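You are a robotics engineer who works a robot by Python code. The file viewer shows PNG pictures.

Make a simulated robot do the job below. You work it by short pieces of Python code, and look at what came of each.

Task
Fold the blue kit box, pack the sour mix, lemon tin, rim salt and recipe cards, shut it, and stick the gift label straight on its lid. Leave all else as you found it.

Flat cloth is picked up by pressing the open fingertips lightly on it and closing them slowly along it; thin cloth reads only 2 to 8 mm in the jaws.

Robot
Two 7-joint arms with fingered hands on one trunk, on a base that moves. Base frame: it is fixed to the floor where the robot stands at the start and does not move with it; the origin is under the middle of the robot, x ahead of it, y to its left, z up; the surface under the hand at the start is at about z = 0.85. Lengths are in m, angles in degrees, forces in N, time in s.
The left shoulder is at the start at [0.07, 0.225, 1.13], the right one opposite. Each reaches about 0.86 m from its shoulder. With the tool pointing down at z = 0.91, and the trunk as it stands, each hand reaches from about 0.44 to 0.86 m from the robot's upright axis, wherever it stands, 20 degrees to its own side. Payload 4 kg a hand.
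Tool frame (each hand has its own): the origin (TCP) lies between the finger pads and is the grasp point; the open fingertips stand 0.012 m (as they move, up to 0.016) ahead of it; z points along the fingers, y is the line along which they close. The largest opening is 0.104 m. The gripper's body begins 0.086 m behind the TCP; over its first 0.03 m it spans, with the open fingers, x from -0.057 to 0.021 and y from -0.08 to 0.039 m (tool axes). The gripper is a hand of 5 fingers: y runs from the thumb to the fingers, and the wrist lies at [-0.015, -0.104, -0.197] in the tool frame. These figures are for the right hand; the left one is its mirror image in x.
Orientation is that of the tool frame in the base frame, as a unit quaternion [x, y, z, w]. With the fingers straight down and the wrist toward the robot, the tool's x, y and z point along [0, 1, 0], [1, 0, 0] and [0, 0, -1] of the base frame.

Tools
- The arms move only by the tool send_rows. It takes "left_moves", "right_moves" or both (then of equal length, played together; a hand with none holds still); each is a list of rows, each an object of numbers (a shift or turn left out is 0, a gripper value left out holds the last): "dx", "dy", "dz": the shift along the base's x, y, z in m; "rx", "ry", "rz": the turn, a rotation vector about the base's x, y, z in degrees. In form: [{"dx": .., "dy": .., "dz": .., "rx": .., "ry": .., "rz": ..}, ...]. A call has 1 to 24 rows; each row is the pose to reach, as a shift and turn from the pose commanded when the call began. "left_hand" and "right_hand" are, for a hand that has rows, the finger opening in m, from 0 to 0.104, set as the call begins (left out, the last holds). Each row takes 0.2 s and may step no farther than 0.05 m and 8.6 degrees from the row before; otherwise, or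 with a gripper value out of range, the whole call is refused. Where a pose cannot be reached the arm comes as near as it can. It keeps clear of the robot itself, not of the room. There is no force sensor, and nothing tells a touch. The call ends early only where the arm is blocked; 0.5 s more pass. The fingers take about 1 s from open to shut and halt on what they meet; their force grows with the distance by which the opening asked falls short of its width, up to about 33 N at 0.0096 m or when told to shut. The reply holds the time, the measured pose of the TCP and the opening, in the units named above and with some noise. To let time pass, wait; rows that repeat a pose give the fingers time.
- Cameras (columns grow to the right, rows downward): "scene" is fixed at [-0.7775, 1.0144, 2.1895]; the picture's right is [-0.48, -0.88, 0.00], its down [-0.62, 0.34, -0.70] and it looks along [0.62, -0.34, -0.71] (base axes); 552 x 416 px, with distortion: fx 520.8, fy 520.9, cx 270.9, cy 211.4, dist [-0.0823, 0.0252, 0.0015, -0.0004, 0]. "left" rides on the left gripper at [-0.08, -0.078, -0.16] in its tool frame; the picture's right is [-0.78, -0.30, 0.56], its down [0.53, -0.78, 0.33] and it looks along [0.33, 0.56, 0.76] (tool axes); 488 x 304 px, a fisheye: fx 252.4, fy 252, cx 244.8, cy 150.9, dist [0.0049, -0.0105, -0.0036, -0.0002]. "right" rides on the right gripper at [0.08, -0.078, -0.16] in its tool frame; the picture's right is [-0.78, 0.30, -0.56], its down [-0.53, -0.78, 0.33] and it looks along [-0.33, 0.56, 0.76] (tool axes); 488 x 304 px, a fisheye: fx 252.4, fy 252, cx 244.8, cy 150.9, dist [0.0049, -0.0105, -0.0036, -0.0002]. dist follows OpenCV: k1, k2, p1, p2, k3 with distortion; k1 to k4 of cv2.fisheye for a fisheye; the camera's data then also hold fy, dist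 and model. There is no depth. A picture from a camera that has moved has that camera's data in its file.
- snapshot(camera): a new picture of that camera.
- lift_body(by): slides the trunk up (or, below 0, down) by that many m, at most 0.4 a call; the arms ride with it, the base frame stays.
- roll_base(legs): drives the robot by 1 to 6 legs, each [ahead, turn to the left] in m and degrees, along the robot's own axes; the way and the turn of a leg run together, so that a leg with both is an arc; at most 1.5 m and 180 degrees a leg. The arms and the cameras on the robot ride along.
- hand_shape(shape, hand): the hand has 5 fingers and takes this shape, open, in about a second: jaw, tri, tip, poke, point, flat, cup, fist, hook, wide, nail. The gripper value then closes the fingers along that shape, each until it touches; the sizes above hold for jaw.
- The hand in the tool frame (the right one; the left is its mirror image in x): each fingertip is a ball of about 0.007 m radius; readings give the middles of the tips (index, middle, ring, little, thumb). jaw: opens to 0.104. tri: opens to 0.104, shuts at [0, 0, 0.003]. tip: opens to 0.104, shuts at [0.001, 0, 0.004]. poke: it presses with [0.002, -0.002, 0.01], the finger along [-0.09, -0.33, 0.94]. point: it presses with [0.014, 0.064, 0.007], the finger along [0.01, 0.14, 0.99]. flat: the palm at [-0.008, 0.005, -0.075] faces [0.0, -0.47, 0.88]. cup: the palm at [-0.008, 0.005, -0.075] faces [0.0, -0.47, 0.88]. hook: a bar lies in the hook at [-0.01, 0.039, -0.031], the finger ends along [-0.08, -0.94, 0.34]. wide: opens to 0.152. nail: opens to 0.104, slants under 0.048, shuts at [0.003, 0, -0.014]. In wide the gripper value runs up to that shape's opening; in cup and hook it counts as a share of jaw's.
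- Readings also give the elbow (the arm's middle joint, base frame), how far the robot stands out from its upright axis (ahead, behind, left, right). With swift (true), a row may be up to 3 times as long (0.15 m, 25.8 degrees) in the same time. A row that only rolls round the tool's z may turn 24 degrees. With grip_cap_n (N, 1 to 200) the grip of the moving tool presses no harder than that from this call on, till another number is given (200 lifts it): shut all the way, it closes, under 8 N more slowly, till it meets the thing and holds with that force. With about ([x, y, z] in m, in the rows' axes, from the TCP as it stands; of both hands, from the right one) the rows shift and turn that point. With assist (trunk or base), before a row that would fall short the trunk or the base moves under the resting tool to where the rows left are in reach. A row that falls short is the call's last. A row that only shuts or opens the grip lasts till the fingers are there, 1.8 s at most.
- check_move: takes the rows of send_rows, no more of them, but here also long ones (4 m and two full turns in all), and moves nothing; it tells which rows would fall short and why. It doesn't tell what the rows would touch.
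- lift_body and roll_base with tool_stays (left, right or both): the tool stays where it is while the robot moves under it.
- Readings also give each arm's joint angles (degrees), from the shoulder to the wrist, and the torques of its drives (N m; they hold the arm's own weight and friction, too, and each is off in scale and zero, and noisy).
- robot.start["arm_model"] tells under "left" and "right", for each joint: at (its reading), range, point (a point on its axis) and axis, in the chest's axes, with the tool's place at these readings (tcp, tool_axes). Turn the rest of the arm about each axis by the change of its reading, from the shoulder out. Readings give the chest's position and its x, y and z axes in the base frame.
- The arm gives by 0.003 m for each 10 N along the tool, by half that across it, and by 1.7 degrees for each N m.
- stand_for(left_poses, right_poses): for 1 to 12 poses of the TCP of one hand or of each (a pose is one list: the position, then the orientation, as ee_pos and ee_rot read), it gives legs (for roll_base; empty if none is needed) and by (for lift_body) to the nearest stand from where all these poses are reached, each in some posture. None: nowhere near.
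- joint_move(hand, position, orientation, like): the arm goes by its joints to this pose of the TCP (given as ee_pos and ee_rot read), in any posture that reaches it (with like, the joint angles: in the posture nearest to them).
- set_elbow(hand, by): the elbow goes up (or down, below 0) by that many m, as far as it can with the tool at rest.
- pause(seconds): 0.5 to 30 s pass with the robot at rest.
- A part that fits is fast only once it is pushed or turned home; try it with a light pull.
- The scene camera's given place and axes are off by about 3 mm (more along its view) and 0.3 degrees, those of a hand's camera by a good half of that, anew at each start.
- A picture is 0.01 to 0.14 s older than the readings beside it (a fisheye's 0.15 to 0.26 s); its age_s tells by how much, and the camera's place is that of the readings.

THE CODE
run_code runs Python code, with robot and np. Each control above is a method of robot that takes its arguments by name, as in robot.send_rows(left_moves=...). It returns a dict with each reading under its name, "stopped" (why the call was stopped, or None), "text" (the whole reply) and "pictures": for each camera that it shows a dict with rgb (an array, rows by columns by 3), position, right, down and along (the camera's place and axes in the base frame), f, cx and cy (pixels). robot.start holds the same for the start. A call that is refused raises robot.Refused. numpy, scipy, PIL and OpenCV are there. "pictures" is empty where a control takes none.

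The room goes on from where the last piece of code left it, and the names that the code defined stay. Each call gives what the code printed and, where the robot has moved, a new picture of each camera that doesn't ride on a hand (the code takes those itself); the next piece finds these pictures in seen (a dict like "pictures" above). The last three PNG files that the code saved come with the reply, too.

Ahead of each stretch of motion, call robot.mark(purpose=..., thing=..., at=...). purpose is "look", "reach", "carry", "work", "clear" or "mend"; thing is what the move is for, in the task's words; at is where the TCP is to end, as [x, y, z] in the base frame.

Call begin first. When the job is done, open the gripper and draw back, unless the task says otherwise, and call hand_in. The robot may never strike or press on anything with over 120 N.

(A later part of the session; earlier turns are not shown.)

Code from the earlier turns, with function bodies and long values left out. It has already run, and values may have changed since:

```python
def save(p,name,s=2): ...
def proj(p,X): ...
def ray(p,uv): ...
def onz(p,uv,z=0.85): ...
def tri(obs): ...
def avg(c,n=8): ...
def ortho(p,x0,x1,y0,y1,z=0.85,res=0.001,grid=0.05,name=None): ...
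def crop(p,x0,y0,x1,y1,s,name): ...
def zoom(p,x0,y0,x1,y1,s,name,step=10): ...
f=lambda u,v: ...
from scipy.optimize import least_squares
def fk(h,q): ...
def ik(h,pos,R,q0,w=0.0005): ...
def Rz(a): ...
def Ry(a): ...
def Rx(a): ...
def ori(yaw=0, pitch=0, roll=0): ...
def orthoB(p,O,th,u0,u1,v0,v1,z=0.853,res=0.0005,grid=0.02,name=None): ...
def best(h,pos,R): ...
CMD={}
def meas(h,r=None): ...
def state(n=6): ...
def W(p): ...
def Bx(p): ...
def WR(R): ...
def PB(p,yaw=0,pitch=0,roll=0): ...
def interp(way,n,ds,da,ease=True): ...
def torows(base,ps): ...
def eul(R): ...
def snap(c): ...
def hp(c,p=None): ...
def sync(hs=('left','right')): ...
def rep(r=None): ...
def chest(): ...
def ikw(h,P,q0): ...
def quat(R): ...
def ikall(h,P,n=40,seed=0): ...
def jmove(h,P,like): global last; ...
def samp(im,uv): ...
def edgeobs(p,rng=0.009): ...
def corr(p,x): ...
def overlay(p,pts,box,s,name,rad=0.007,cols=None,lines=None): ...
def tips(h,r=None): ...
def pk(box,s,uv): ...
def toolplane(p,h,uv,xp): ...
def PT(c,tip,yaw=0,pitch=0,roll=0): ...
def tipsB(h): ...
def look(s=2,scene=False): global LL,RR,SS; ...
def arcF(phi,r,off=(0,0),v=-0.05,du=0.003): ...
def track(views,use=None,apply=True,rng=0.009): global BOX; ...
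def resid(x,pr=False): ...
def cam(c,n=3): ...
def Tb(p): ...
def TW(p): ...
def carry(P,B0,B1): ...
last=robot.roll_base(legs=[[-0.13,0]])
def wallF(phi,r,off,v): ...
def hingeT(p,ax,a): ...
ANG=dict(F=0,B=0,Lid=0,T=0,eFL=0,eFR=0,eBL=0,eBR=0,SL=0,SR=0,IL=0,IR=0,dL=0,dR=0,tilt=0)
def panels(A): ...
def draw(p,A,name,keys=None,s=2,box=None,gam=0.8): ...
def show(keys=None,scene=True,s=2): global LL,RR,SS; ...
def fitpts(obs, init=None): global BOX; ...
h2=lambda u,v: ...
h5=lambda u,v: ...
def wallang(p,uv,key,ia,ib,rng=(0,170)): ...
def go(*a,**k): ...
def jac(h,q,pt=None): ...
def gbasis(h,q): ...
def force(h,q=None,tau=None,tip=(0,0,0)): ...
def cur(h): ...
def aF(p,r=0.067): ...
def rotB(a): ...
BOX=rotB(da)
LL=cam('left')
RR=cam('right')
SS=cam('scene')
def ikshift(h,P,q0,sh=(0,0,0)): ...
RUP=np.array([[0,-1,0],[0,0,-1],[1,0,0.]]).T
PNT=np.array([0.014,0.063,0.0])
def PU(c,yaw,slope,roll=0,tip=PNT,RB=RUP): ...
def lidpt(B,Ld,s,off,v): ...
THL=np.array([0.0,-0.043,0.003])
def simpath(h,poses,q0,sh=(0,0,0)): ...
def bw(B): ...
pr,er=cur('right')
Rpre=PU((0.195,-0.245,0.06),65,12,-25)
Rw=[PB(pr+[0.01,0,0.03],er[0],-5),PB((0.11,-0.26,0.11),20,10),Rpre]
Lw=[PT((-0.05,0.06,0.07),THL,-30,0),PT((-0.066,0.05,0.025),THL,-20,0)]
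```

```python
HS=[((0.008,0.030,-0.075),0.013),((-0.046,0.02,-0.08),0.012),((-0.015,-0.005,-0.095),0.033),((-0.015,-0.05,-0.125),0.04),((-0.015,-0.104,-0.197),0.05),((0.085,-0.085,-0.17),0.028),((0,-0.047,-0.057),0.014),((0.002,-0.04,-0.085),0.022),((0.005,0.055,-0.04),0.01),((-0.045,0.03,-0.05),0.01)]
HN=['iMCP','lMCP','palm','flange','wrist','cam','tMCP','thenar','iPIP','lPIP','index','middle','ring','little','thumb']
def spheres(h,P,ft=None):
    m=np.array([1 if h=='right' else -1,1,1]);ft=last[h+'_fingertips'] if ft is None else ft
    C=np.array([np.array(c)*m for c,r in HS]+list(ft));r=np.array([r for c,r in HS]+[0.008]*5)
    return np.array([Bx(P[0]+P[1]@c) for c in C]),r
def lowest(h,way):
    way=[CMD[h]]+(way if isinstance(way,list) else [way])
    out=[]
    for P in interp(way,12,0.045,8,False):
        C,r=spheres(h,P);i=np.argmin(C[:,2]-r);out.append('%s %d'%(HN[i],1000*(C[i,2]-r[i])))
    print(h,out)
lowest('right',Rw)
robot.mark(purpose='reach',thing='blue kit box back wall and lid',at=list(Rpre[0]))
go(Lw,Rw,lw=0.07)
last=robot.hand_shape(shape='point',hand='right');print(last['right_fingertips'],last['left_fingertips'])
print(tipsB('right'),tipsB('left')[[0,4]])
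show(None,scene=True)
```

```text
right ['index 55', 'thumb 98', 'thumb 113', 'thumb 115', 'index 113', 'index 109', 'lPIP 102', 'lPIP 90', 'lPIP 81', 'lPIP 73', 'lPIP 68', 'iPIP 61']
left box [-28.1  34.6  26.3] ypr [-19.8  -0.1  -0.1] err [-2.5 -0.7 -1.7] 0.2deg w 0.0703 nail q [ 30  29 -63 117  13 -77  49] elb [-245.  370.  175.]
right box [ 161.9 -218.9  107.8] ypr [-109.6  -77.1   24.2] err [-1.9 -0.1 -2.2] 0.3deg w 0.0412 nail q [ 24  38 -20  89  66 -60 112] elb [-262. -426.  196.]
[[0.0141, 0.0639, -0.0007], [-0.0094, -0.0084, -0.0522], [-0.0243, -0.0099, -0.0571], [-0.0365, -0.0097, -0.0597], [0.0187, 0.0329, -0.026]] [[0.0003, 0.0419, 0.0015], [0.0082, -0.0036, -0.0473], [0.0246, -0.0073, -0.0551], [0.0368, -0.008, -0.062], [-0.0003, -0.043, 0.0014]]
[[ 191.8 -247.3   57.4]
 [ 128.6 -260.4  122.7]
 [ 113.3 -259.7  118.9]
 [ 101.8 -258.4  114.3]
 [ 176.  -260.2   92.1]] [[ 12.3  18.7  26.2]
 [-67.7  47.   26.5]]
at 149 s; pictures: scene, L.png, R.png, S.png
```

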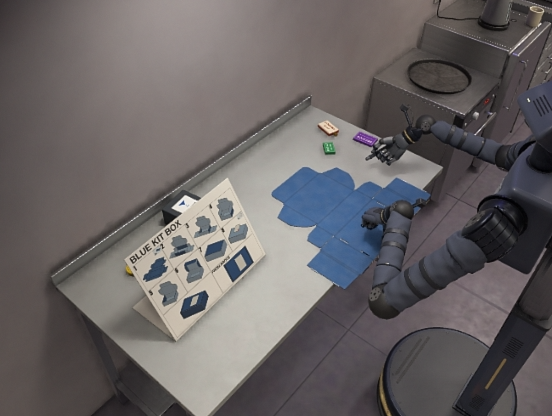

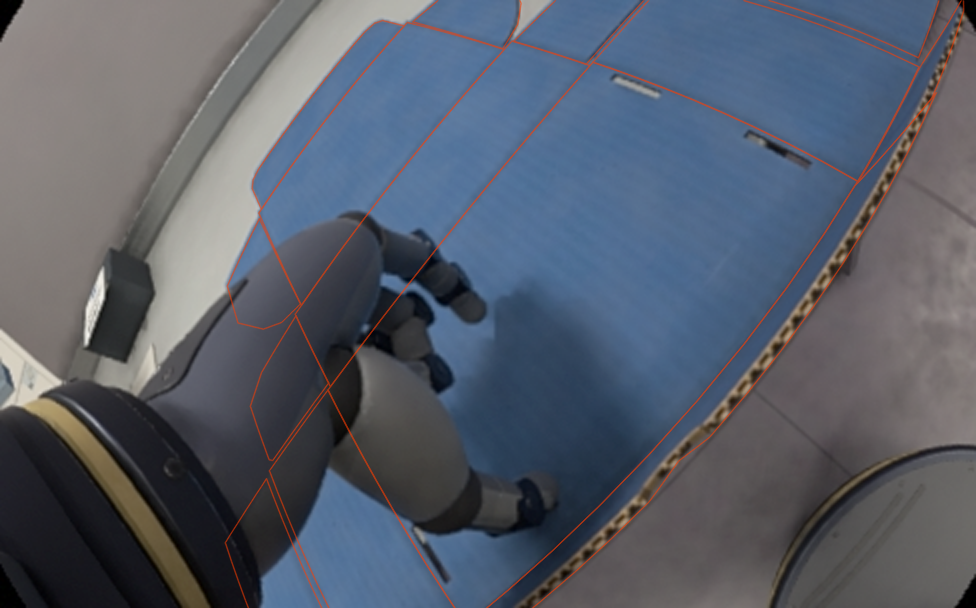

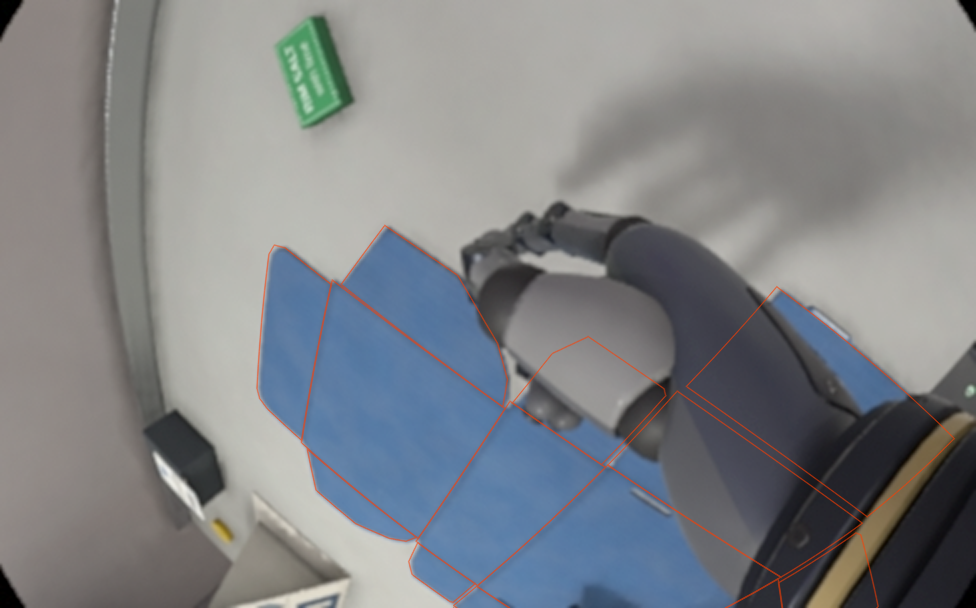

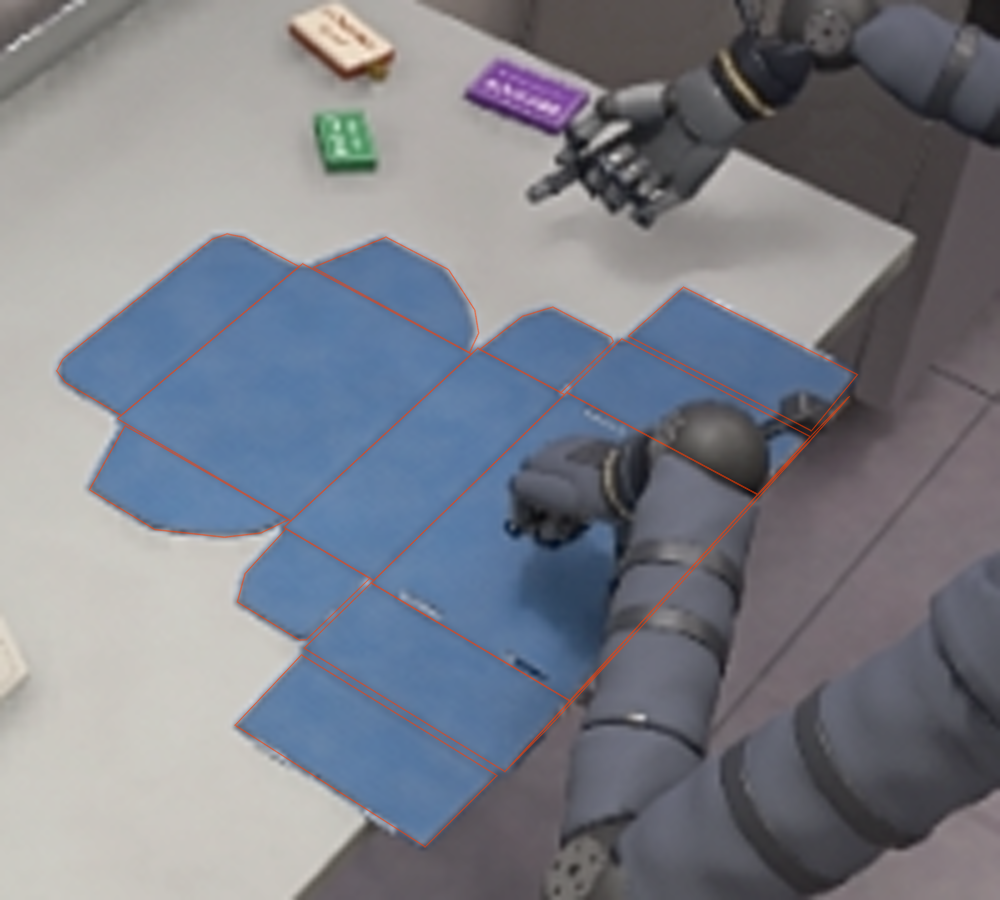

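```python
THL=np.array([-0.0003,-0.043,0.0014]);PNT=np.array([0.0141,0.0639,-0.0005])
UE=Bx(TW((0,Tb(BOX['O'])[1],0)))[0];print(UE)
def tiltP(P,a,dz=0):
    o=W((UE,0,0));R=Rz(BOX['th'])@Ry(-a)@Rz(-BOX['th']);return (o+R@(P[0]-o)+[0,0,dz],R@P[1])
Lk=PT((-0.065,0.047,0.0105),THL,-20,1.5)
Rn=PU((0.18,-0.205,0.016),65,15,12,PNT)
lowest('right',Rn)
robot.mark(purpose='work',thing='blue kit box base, rocked over the table edge',at=list(tiltP(Lk,10)[0]))
go([Lk,tiltP(Lk,5,-0.0015),tiltP(Lk,10,-0.0025)],Rn,ds=0.008,da=5)
print(tipsB('left')[[0,4]],force('left'),tipsB('right')[0])
ANG['tilt']=10;show(None,scene=True)
```

```text
-0.03633871645957379
right ['index 46', 'index 42', 'index 38', 'index 34', 'index 30', 'index 26', 'index 23', 'index 19', 'index 16', 'index 13', 'index 10', 'index 8']
left box [-28.1  29.4  14.9] ypr [-19.8  10.8   3.3] err [-1.2 -3.2  2.5] 0.2deg w 0.0708 nail q [ 24  30 -66 118  -5 -70  53] elb [-276.  368.  163.]
right box [ 184.6 -187.8   77.3] ypr [-117.8  -74.8  -11.7] err [-2.3  1.2 -1.8] 0.3deg w 0.0 point q [ 40  27 -24  64  73 -81 129] elb [-185. -372.  216.]
[[ 10.8  15.9  19.8]
 [-66.7  44.9   5.5]] [-0.1  2.  -2.5] [ 178.2 -202.8   14.8]
at 152 s; pictures: scene, L.png, R.png, S.png
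```

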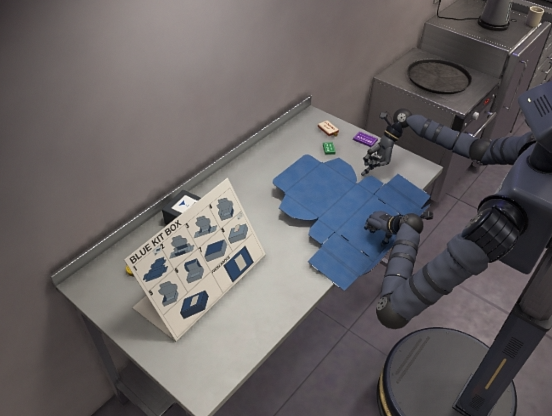

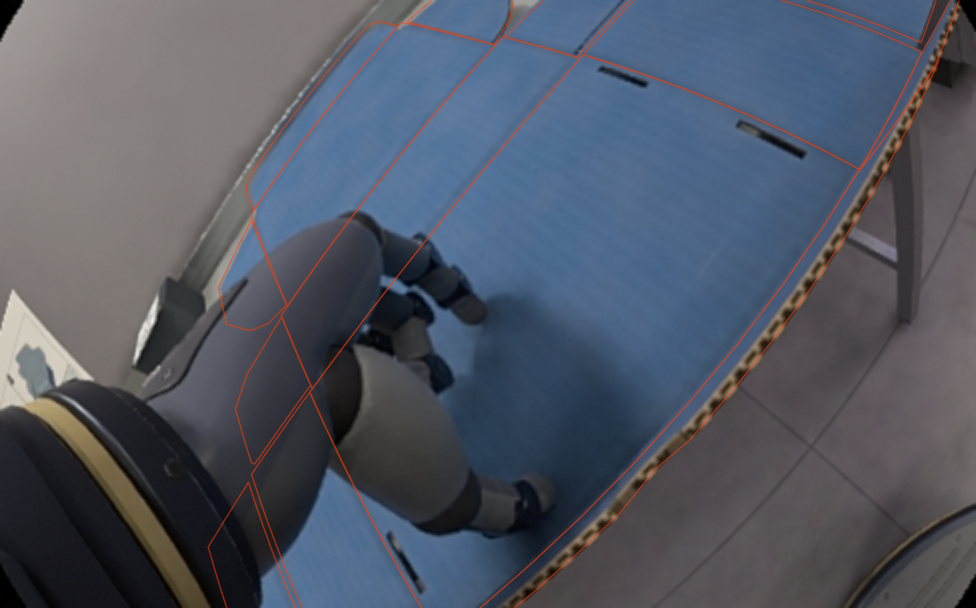

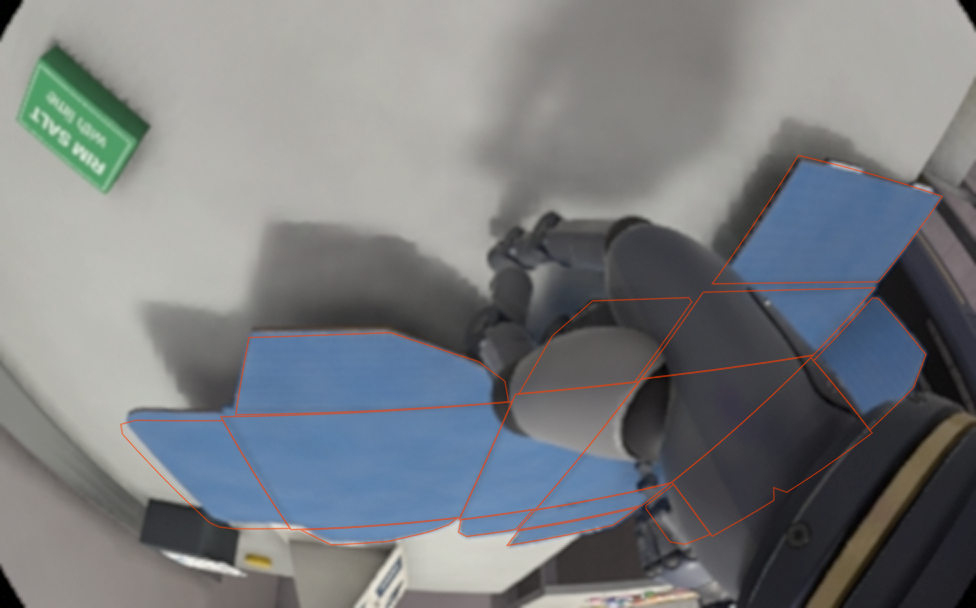

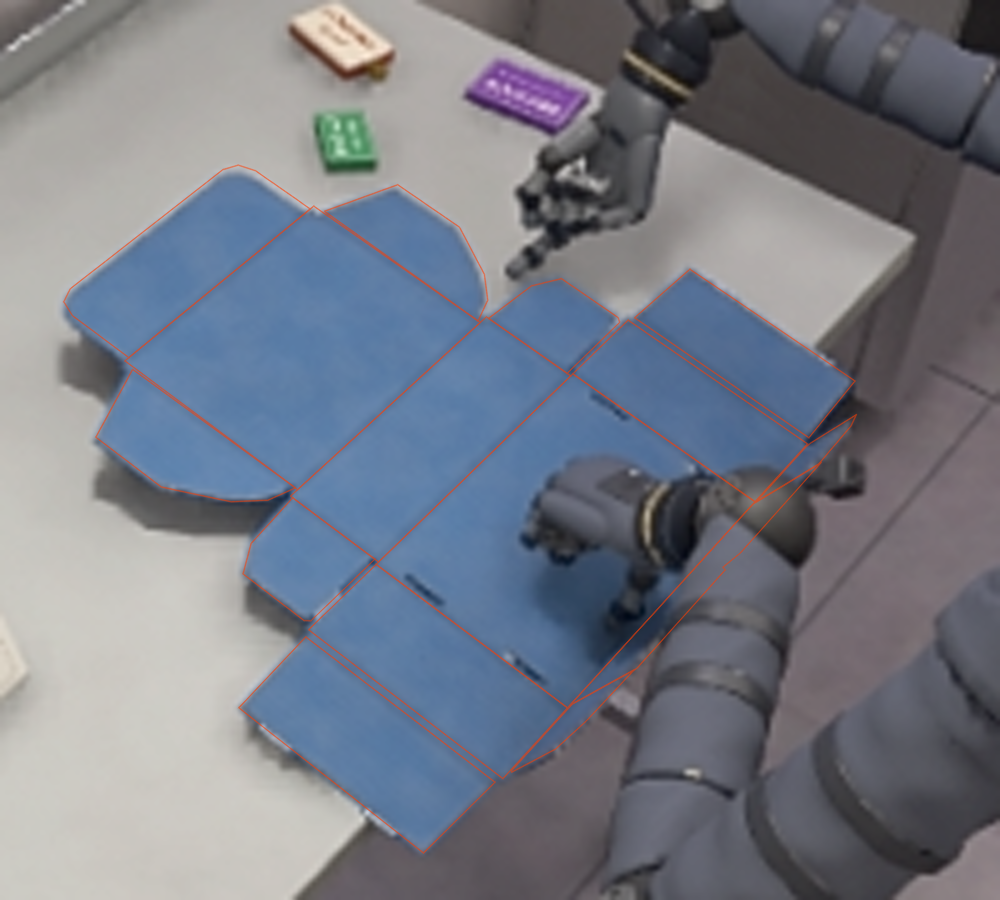

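```python
def bw(psi,v=-0.146,r=0.116):
    a=np.radians(psi);t=np.clip((psi-15)/75,0,1)
    return PU((0.0812+r*np.cos(a),v,0.0015+r*np.sin(a)),65+12*t,15-5*t,12-30*t,PNT)
robot.mark(purpose='reach',thing='blue kit box back wall and lid',at=list(bw(8)[0]))
go(None,bw(8),ds=0.015,quiet=True)
IXO=np.array([0.0003,0.0419,0.0015])
Lh=PT((0.014,0.018,0.003),IXO,-20,-8)
robot.mark(purpose='work',thing='blue kit box back wall and lid',at=list(bw(72)[0]))
go([tiltP(Lk,5,-0.002),PT((0.014,0.018,0.007),IXO,-20,-3),Lh],bw(12),ds=0.006,da=3.5)
print(tipsB('left')[[0,4]],force('left'),tipsB('right')[0])
ANG['tilt']=0;ANG['B']=16;show(None,scene=True)
```

```text
left box [-23.2  27.1  17. ] ypr [-20.   -6.2  -0.1] err [ 1.7 -4.8  6.7] 1.8deg w 0.0704 nail q [ 32  26 -63 111  19 -80  46] elb [-226.  346.  176.]
right box [ 198.2 -130.2   87.6] ypr [-117.9  -74.9  -11.7] err [-3.4 -0.2 -1.1] 0.3deg w 0.0 point q [ 43  22 -28  63  70 -79 134] elb [-165. -344.  219.]
[[ 15.2  14.1   9.9]
 [-63.7  41.6  19.6]] [ -1.5   0.8 -16.1] [ 191.1 -146.1   24.5]
at 156 s; pictures: scene, L.png, R.png, S.png
```

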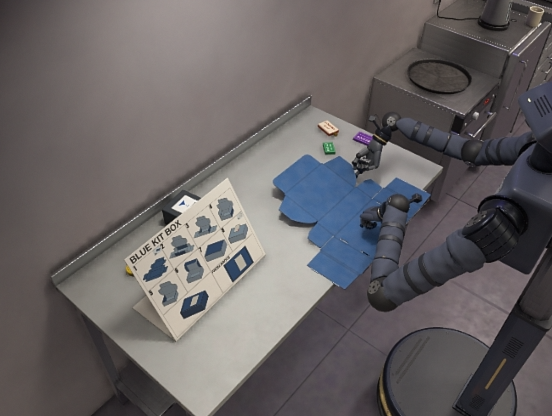

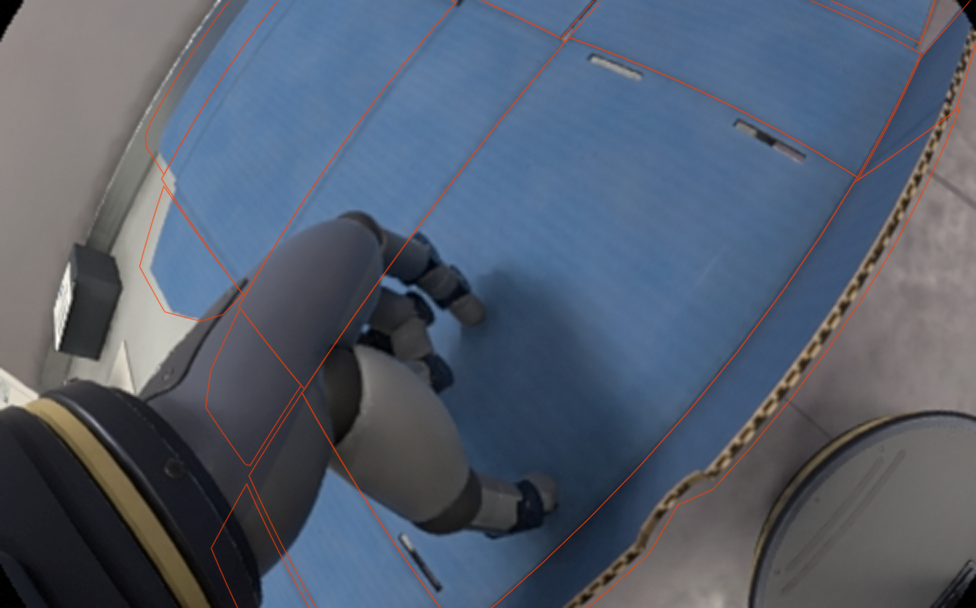

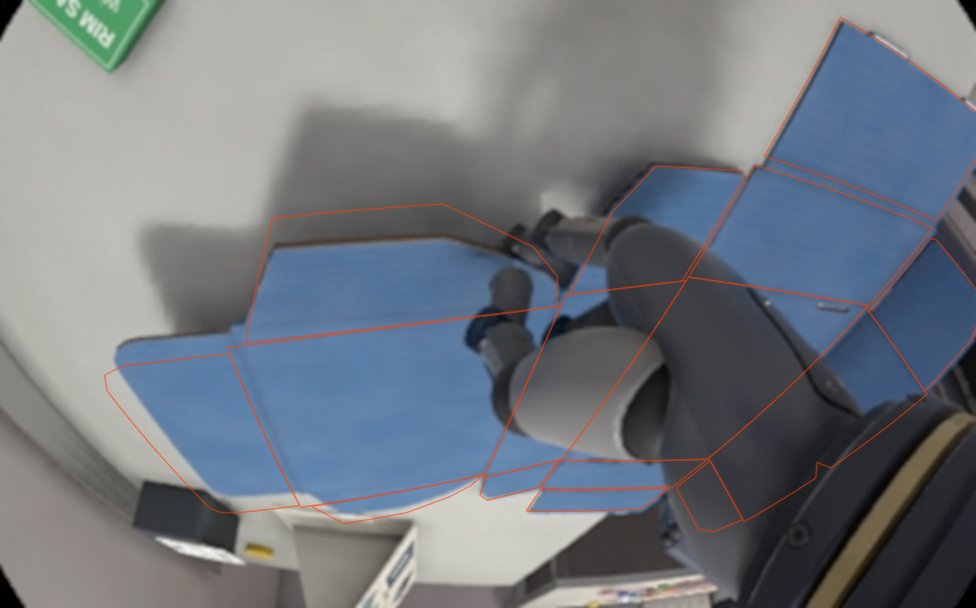

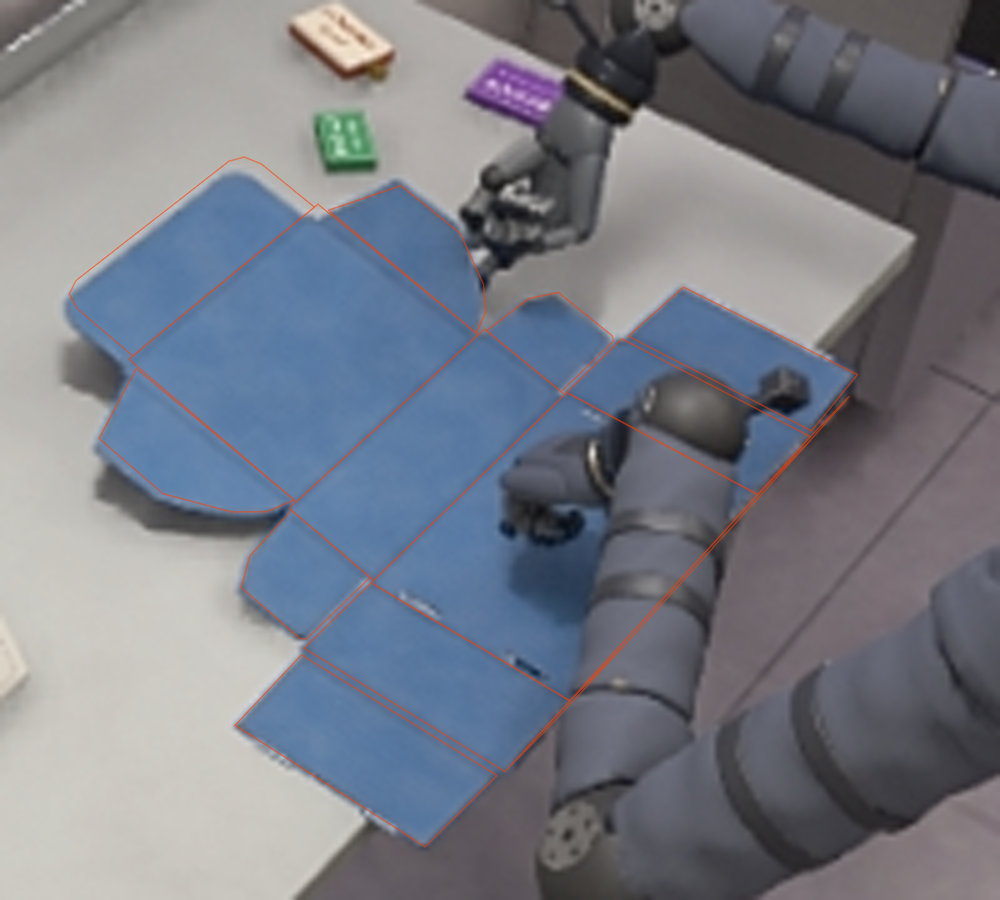

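```python
go(None,[bw(p,v) for p,v in ((20,-0.146),(30,-0.144),(40,-0.141),(48,-0.139))],ds=0.012,da=5)
print(force('left'),force('right',tip=PNT),tipsB('right')[[0,4]])
ANG.update(B=45,Lid=3,dR=35);show(None,scene=True)
```

```text
left box [-22.6  28.6  18.9] ypr [-19.7  -6.1   0. ] err [ 2.3 -3.2  8.5] 1.9deg w 0.0702 nail q [ 32  26 -63 112  19 -80  47] elb [-228.  349.  179.]
right box [ 146.  -121.8  148.6] ypr [-109.5  -76.9    1.7] err [-3.2 -1.8 -1. ] 0.6deg w 0.0 point q [ 36  30 -26  89  68 -80 136] elb [-202. -380.  208.]
[ -1.7  -1.3 -15.7] [-3.3  2.6  7. ] [[ 157.3 -142.3   86.7]
 [ 151.7 -159.2  124.7]]
at 158 s; pictures: scene, L.png, R.png, S.png
```

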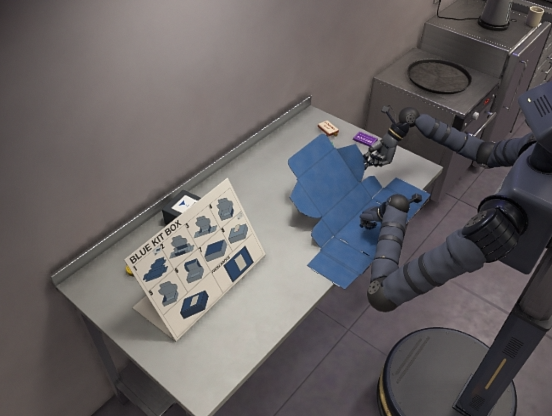

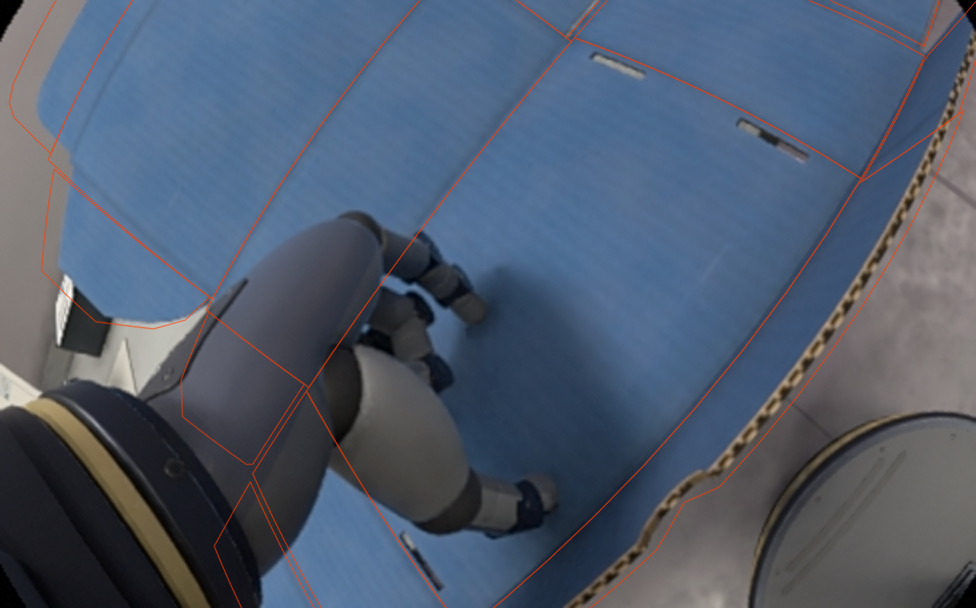

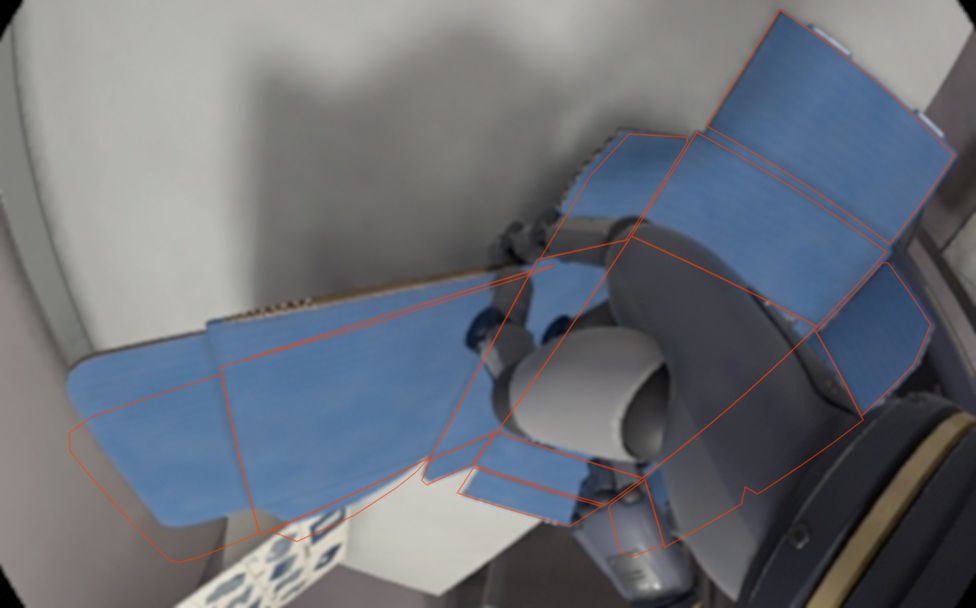

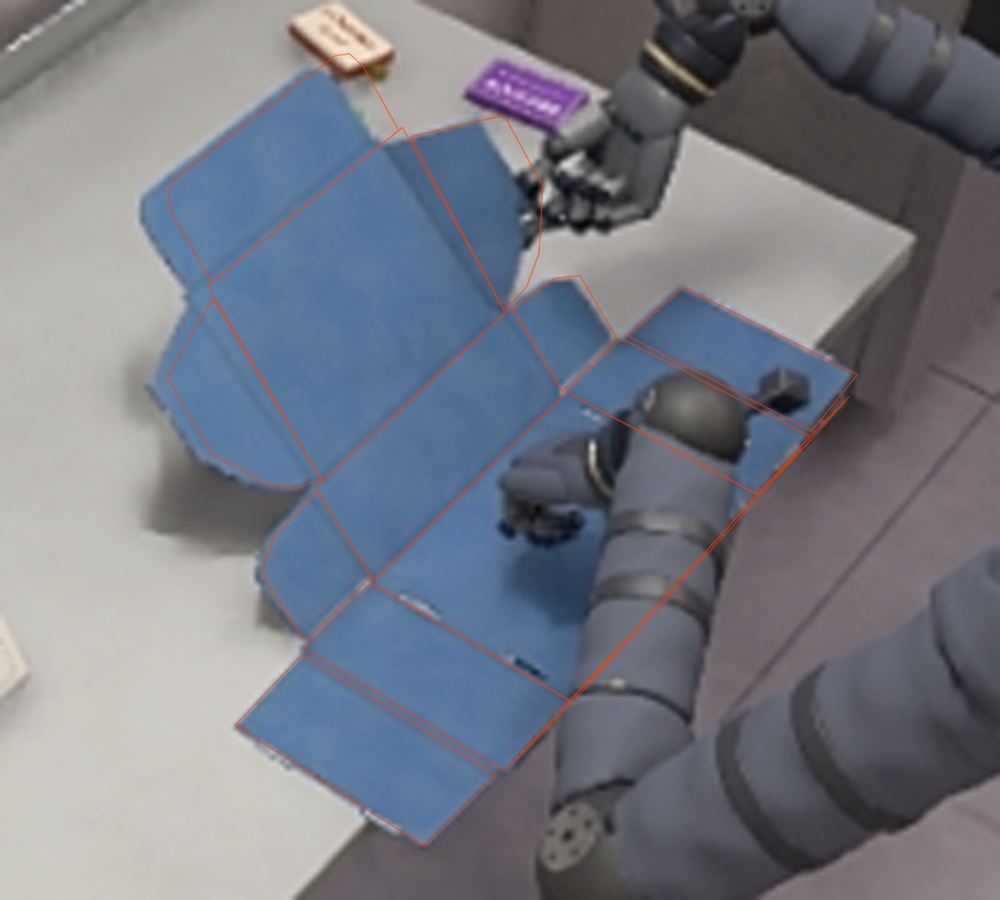

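```python
def fitang(keys,obs,pose=False):
    global BOX
    B0=dict(BOX)
    def rs(x):
        global BOX
        A=dict(ANG);A.update(dict(zip(keys,x)))
        if pose: BOX={'O':B0['O']+[x[-3]/1000,x[-2]/1000,0],'th':B0['th']+x[-1]}
        P=panels(A);out=[]
        for p,uv,k,i in obs:
            if isinstance(i,tuple):
                X=np.array([W(P[k][i[0]]+(P[k][i[1]]-P[k][i[0]])*t) for t in np.linspace(0,1,40)]);U=proj(p,X)
                j=min(np.argmin(np.linalg.norm(U-uv,axis=1)),38);d=U[j+1]-U[j];d/=np.linalg.norm(d);e=U[j]-uv
                out.append([e[0]*d[1]-e[1]*d[0]])
            else: out.append(proj(p,W(P[k][i]))[0]-uv)
        return np.concatenate(out)
    s=least_squares(rs,[ANG[k]+0.01 for k in keys]+([0.01]*3 if pose else []),diff_step=None,x_scale=1);rs(s.x)
    ANG.update({k:round(float(v),1) for k,v in zip(keys,s.x)});print({k:ANG[k] for k in keys},s.x[len(keys):],'res',s.fun.round(1))
fitang(['B','Lid','dR'],[(SS,h5(482,123),'dR',4),(RR,h2(208,323),'dR',4),(SS,h5(188,293),'Lid',2),(SS,h5(317,484),'Lid',1),(SS,h5(506,312),'Lid',0),(SS,h5(149,385),'dL',4)])
def rel(key,X,i0,i1,i2):
    P=panels(ANG)[key];e1=P[i1]-P[i0];e1/=np.linalg.norm(e1);e2=P[i2]-P[i0];e2-=e1*(e2@e1);e2/=np.linalg.norm(e2)
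    return (np.array([(X-P[i0])@e1,(X-P[i0])@e2,(X-P[i0])@np.cross(e1,e2)])*1000).round()
for X in tipsB('right')[[0,4]]/1000: print('dust (along, out, normal)',rel('dR',X,0,5,3),'lid',rel('Lid',X,0,3,1))
zoom(RR,215,95,305,185,10,'a.png')
```

```text
{'B': 44.8, 'Lid': -26.8, 'dR': 77.9} [] res [-13.1   2.6  19.8  -1.8  -7.1   7.7   0.9  -0.7  -0.3   0.   -5.4   5.5]
dust (along, out, normal) [28. 28. 23.] lid [ 29. -28.  23.]
dust (along, out, normal) [35. 68. 31.] lid [ 36. -45.  61.]
at 158 s; pictures: a.png
```

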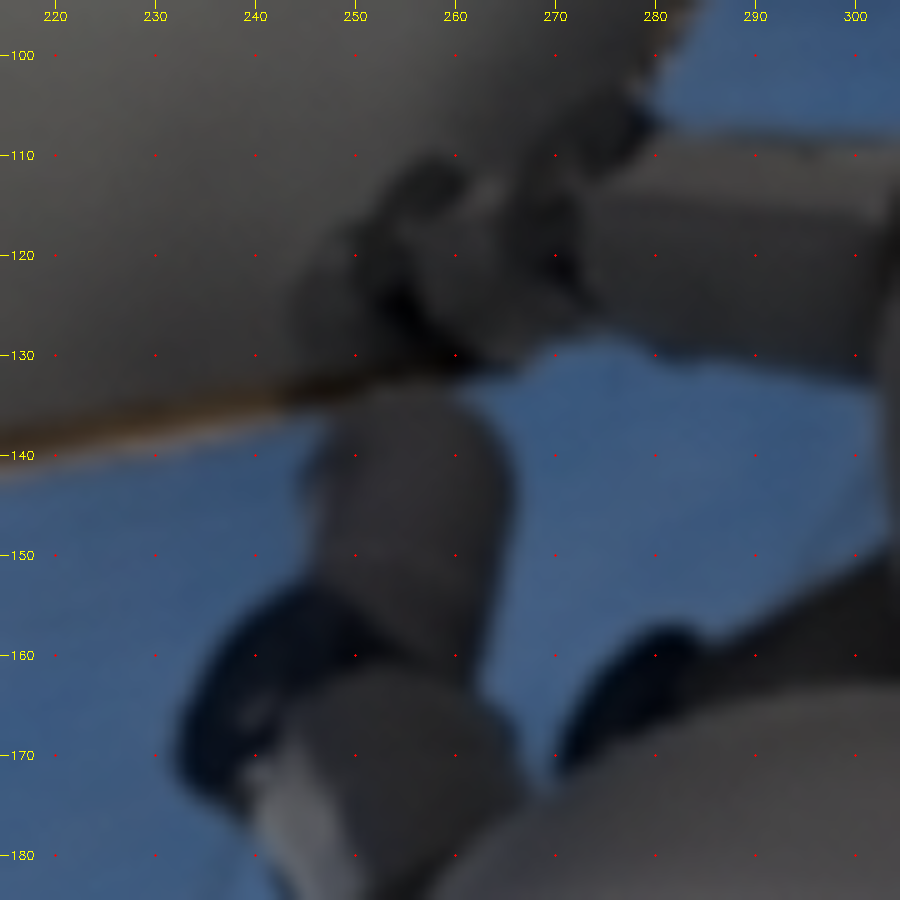

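```python
ANG.update(B=45,Lid=-5,dR=40)
fitang(['B','Lid','dR'],[(SS,h5(482,123),'dR',4),(RR,h2(315,299),'dR',4),(RR,h2(208,323),'Lid',3),(SS,h5(188,293),'Lid',2),(SS,h5(317,484),'Lid',1),(SS,h5(506,312),'Lid',0),(SS,h5(149,385),'dL',4)])
for X in tipsB('right')[[0,4]]/1000: print('dust (along, out, normal)',rel('dR',X,0,5,3),'lid',rel('Lid',X,0,3,1))
draw(RR,ANG,'R.png');draw(SS,ANG,'S.png',None,5,(260,100,460,280))
```

```text
{'B': 44.8, 'Lid': -4.7, 'dR': 38.4} [] res [ 0.4 -1.6  0.8 -0.1 -0.4 -0.7  0.1 -0.1  0.9 -0.7 -0.3  0.   0.4 -0.5]
dust (along, out, normal) [34. 28. 10.] lid [ 36. -28.  10.]
dust (along, out, normal) [55. 61. -5.] lid [ 56. -45.  43.]
at 158 s; pictures: R.png, S.png
```

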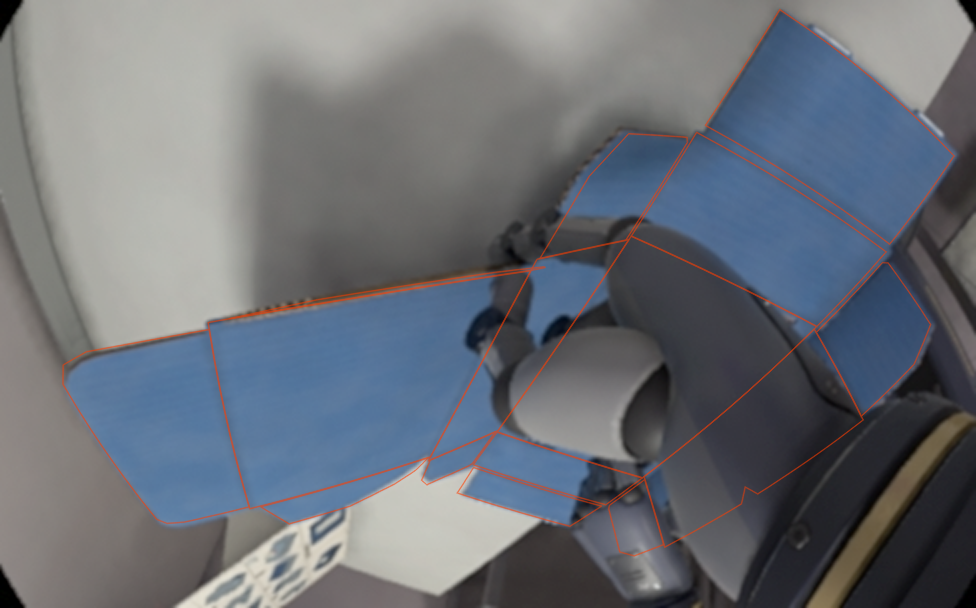

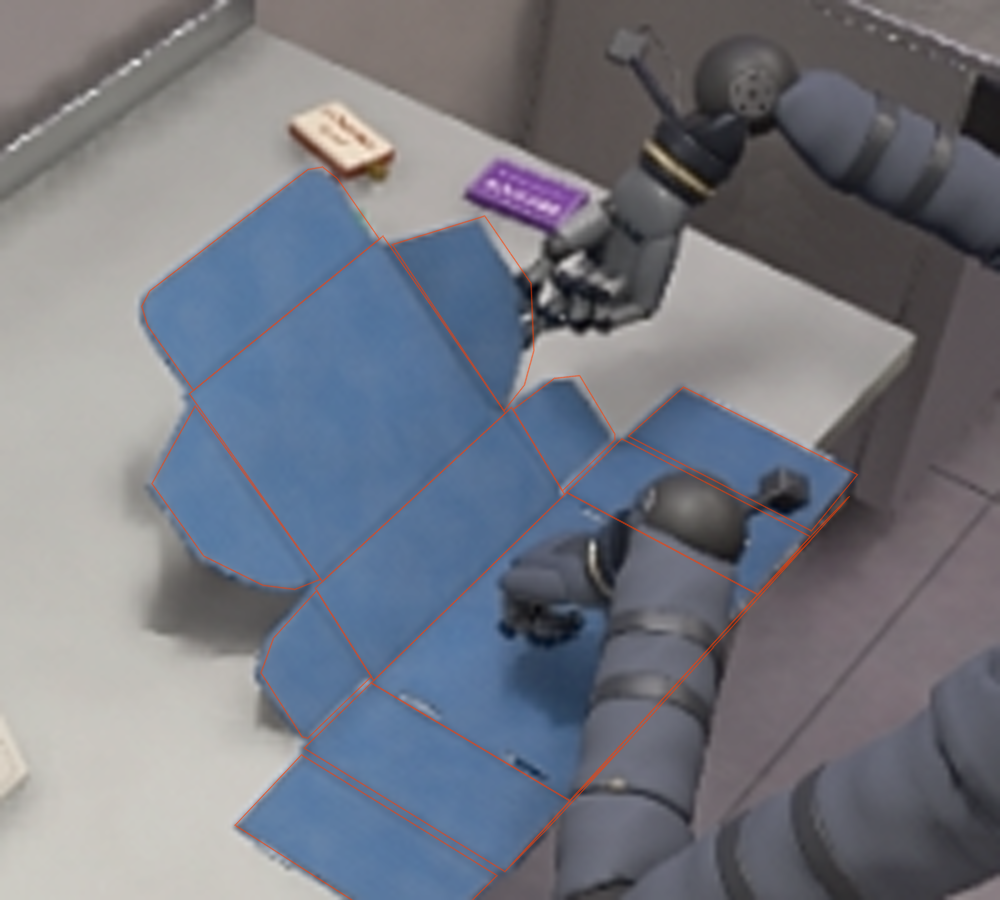

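```python
def bw2(psi,v,yaw,slope,roll,r=0.116):
    a=np.radians(psi);return PU((0.0812+r*np.cos(a),v,0.0015+r*np.sin(a)),yaw,slope,roll,PNT)
way=[bw2(50,-0.141,70,3,0,0.118),bw2(56,-0.139,72,-8,0,0.121),bw2(66,-0.132,75,-10,0,0.122)]
simpath('right',way+[bw2(90,-0.122,78,-5,-5,0.122),bw2(115,-0.12,78,5,-10,0.122),bw2(140,-0.12,78,10,-15,0.122)],last['right_joint angles'])
for P in way:
    C,r=spheres('right',P);print({n:(c*1000).round().tolist() for n,c in zip(HN,C) if n in('lMCP','lPIP','thumb','little')})
go(None,way,check=True)
```

```text
[ 145. -133.  156.] [ 31.  30. -20.  87.  76. -76. 129.] 0.0 0.0 elb [-224. -388.  191.]
[ 133. -143.  165.] [ 26.  29. -13.  86.  86. -74. 118.] 0.0 0.0 elb [-245. -386.  177.]
[ 114. -139.  176.] [ 24.  29. -12.  88.  89. -76. 117.] 0.0 0.0 elb [-253. -386.  172.]
[  61. -123.  186.] [ 18.  33. -12. 104.  84. -75. 123.] 0.0 0.0 elb [-284. -406.  170.]
[   6. -109.  172.] [ 11.  37. -14. 119.  72. -75. 131.] 0.0 0.0 elb [-319. -425.  172.]
[ -40. -103.  137.] [  2.  39. -16. 127.  62. -71. 131.] 0.0 0.0 elb [-360. -435.  170.]
{'lMCP': [74.0, -193.0, 140.0], 'lPIP': [85.0, -166.0, 128.0], 'little': [88.0, -182.0, 169.0], 'thumb': [151.0, -165.0, 126.0]}
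{'lMCP': [65.0, -201.0, 134.0], 'lPIP': [76.0, -172.0, 128.0], 'little': [77.0, -195.0, 165.0], 'thumb': [142.0, -169.0, 130.0]}
{'lMCP': [51.0, -199.0, 142.0], 'lPIP': [60.0, -169.0, 138.0], 'little': [62.0, -194.0, 174.0], 'thumb': [126.0, -163.0, 140.0]}
4 rows; every row is in reach
right fingertips at the last pose, as now bent (base frame): [[0.313, 0.015, 0.962], [0.295, -0.054, 1.023], [0.281, -0.062, 1.025], [0.269, -0.067, 1.024], [0.318, -0.016, 0.991]]
at 158 s; pictures: scene
```

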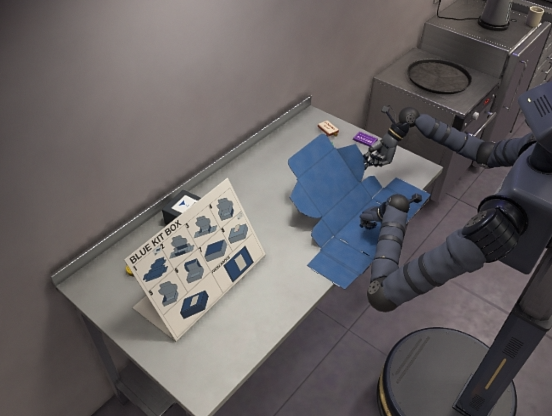

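```python
go(None,way,ds=0.01,da=4)
print(force('left'),force('right',tip=PNT),tipsB('right')[[0,4]])
ANG.update(B=62,Lid=0,dR=50)
def show(keys=None,scene=True,s=2):
    global LL,RR,SS
    LL=cam('left');RR=cam('right');draw(LL,ANG,'L.png',keys,s);draw(RR,ANG,'R.png',keys,s)
    if scene: SS=cam('scene');draw(SS,ANG,'S.png',keys,5,(260,100,460,290))
h5=lambda u,v:(260+(u+.5)/5-.5,100+(v+.5)/5-.5)
show()
```

```text
left box [-23.4  29.   19. ] ypr [-19.5  -5.9   0.2] err [ 1.5 -2.8  8.7] 2.2deg w 0.07 nail q [ 32  26 -63 112  18 -80  47] elb [-228.  349.  179.]
right box [ 112.  -143.4  173.1] ypr [-105.7  -99.     1.2] err [-2.4 -4.8 -2.8] 1.7deg w 0.0 point q [ 24  31 -14  89  89 -74 117] elb [-253. -398.  177.]
[ -3.6  -2.9 -16. ] [-6.3  4.2  9.8] [[ 132.8 -140.7  108.1]
 [ 123.6 -167.4  141.4]]
at 160 s; pictures: scene, L.png, R.png, S.png
```

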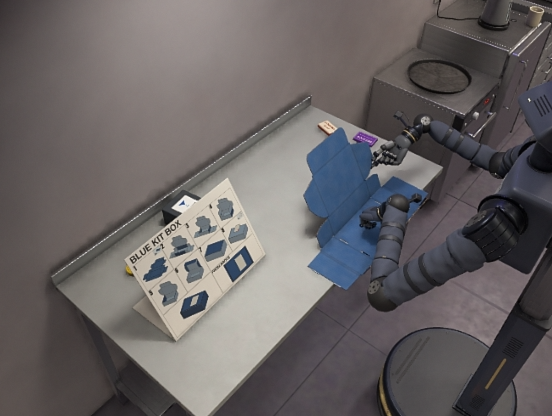

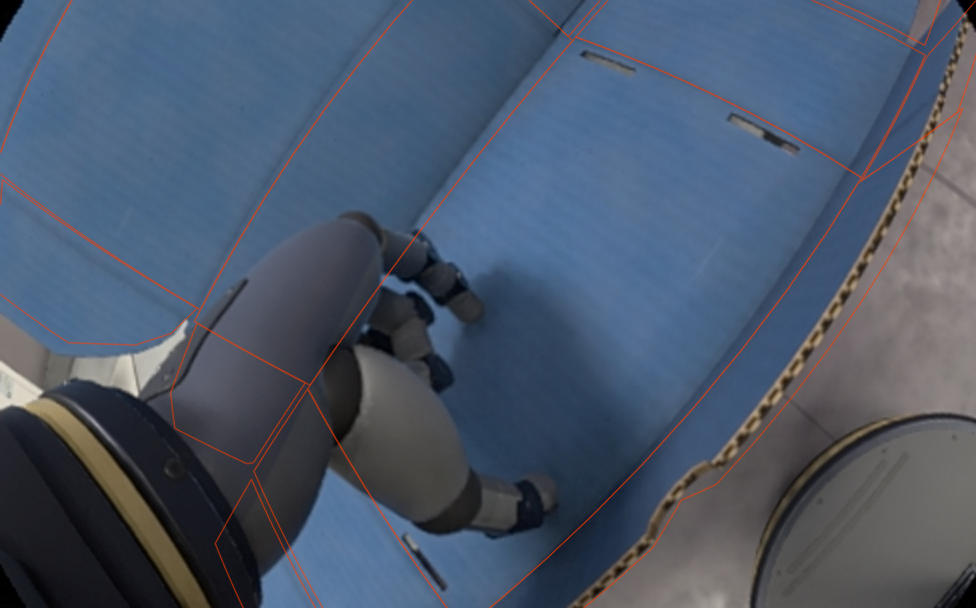

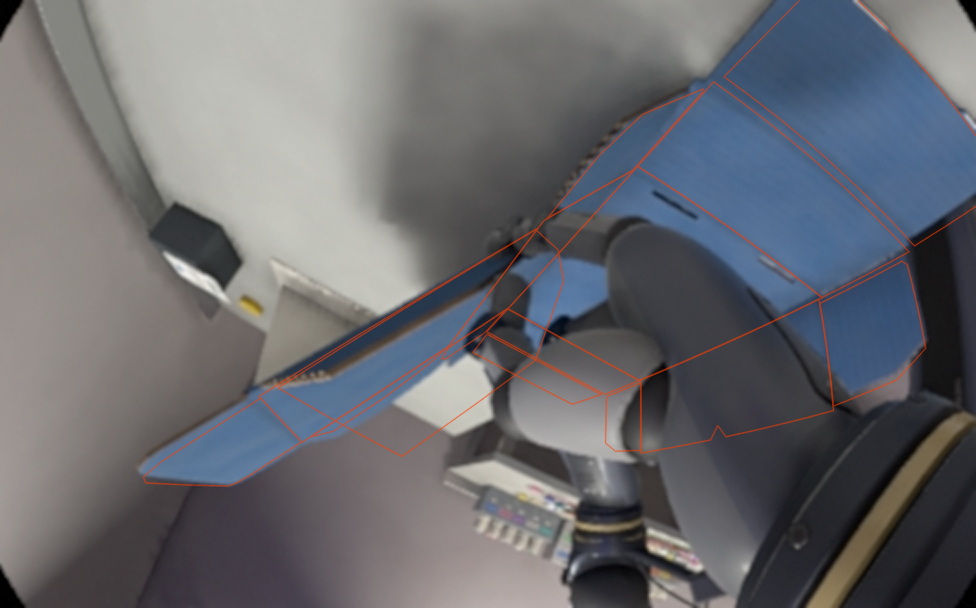

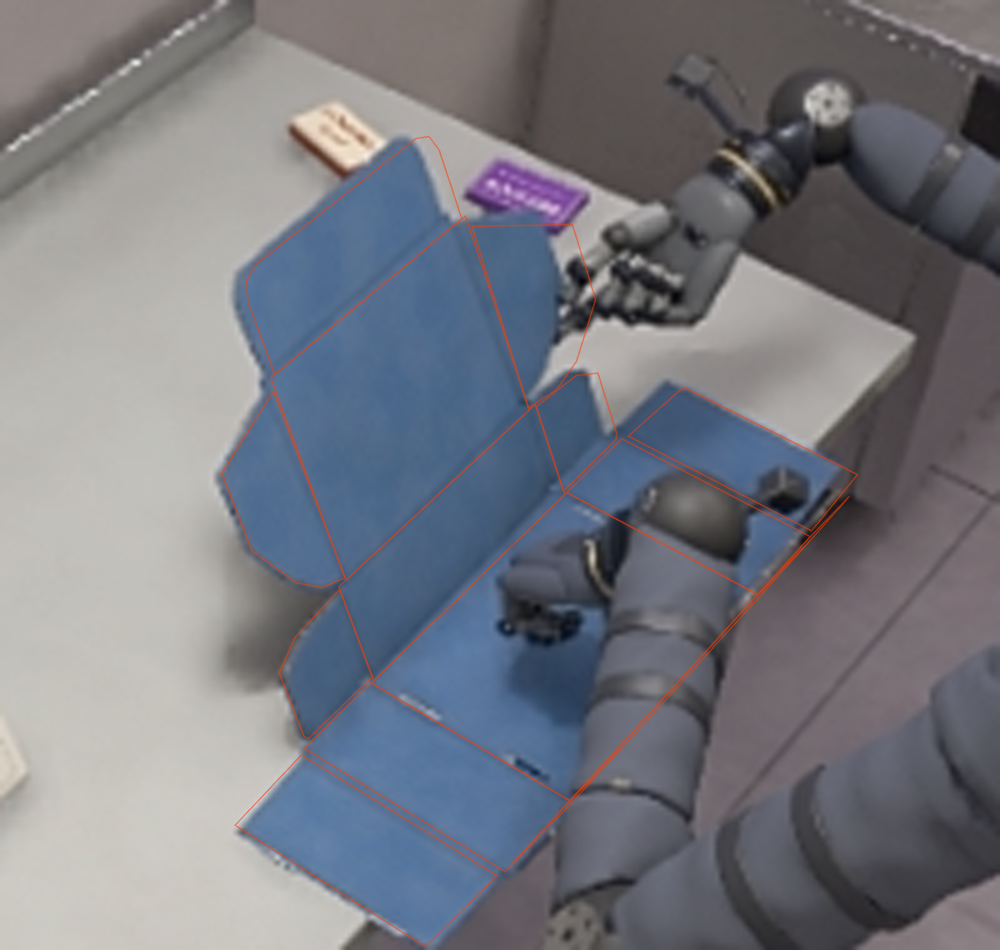

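```python
ANG.update(dR=25)
fitang(['B','Lid','dR'],[(SS,h5(540,215),'dR',4),(RR,h2(335,376),'dR',4),(RR,h2(262,386),'Lid',3),(SS,h5(261,383),'Lid',2),(SS,h5(341,583),'Lid',1),(SS,h5(528,410),'Lid',0),(SS,h5(219,480),'dL',4),
 (SS,h5(667,382),'IR',2),(SS,h5(236,826),'IL',2),(LL,h2(560,32),'base',3),(RR,h2(630,168),'base',3)],pose=True)
for X in tipsB('right')[[0,4]]/1000: print('dust (along, out, normal)',rel('dR',X,0,5,3),'lid',rel('Lid',X,0,3,1))
print(last['right_fingertips'])
q=dict(RR);q['rgb']=np.clip(255*(RR['rgb']/255.)**0.6,0,255).astype(np.uint8);zoom(q,205,95,305,195,10,'a.png')
q=dict(SS);q['rgb']=np.clip(255*(SS['rgb']/255.)**0.7,0,255).astype(np.uint8);zoom(q,345,130,405,185,16,'b.png')
```

```text
{'B': 70.5, 'Lid': -13.1, 'dR': 21.6} [0.9543 3.1153 1.2628] res [ 0.9 -0.8  1.5 -0.9 -4.4  1.4  0.5  0.2  2.7  0.6  0.9  0.3  0.1  0.1  0.7  0.5 -0.1  1.1  1.9  3.7 -1.8 -1.4]
dust (along, out, normal) [38. 30. 11.] lid [ 39. -32.   1.]
dust (along, out, normal) [61. 64. -4.] lid [ 62. -59.  27.]
[[0.0179, 0.0659, -0.0021], [-0.0105, -0.0067, -0.057], [-0.0252, -0.0098, -0.0633], [-0.0366, -0.0096, -0.0665], [0.017, 0.0286, -0.0247]]
at 160 s; pictures: a.png, b.png
```

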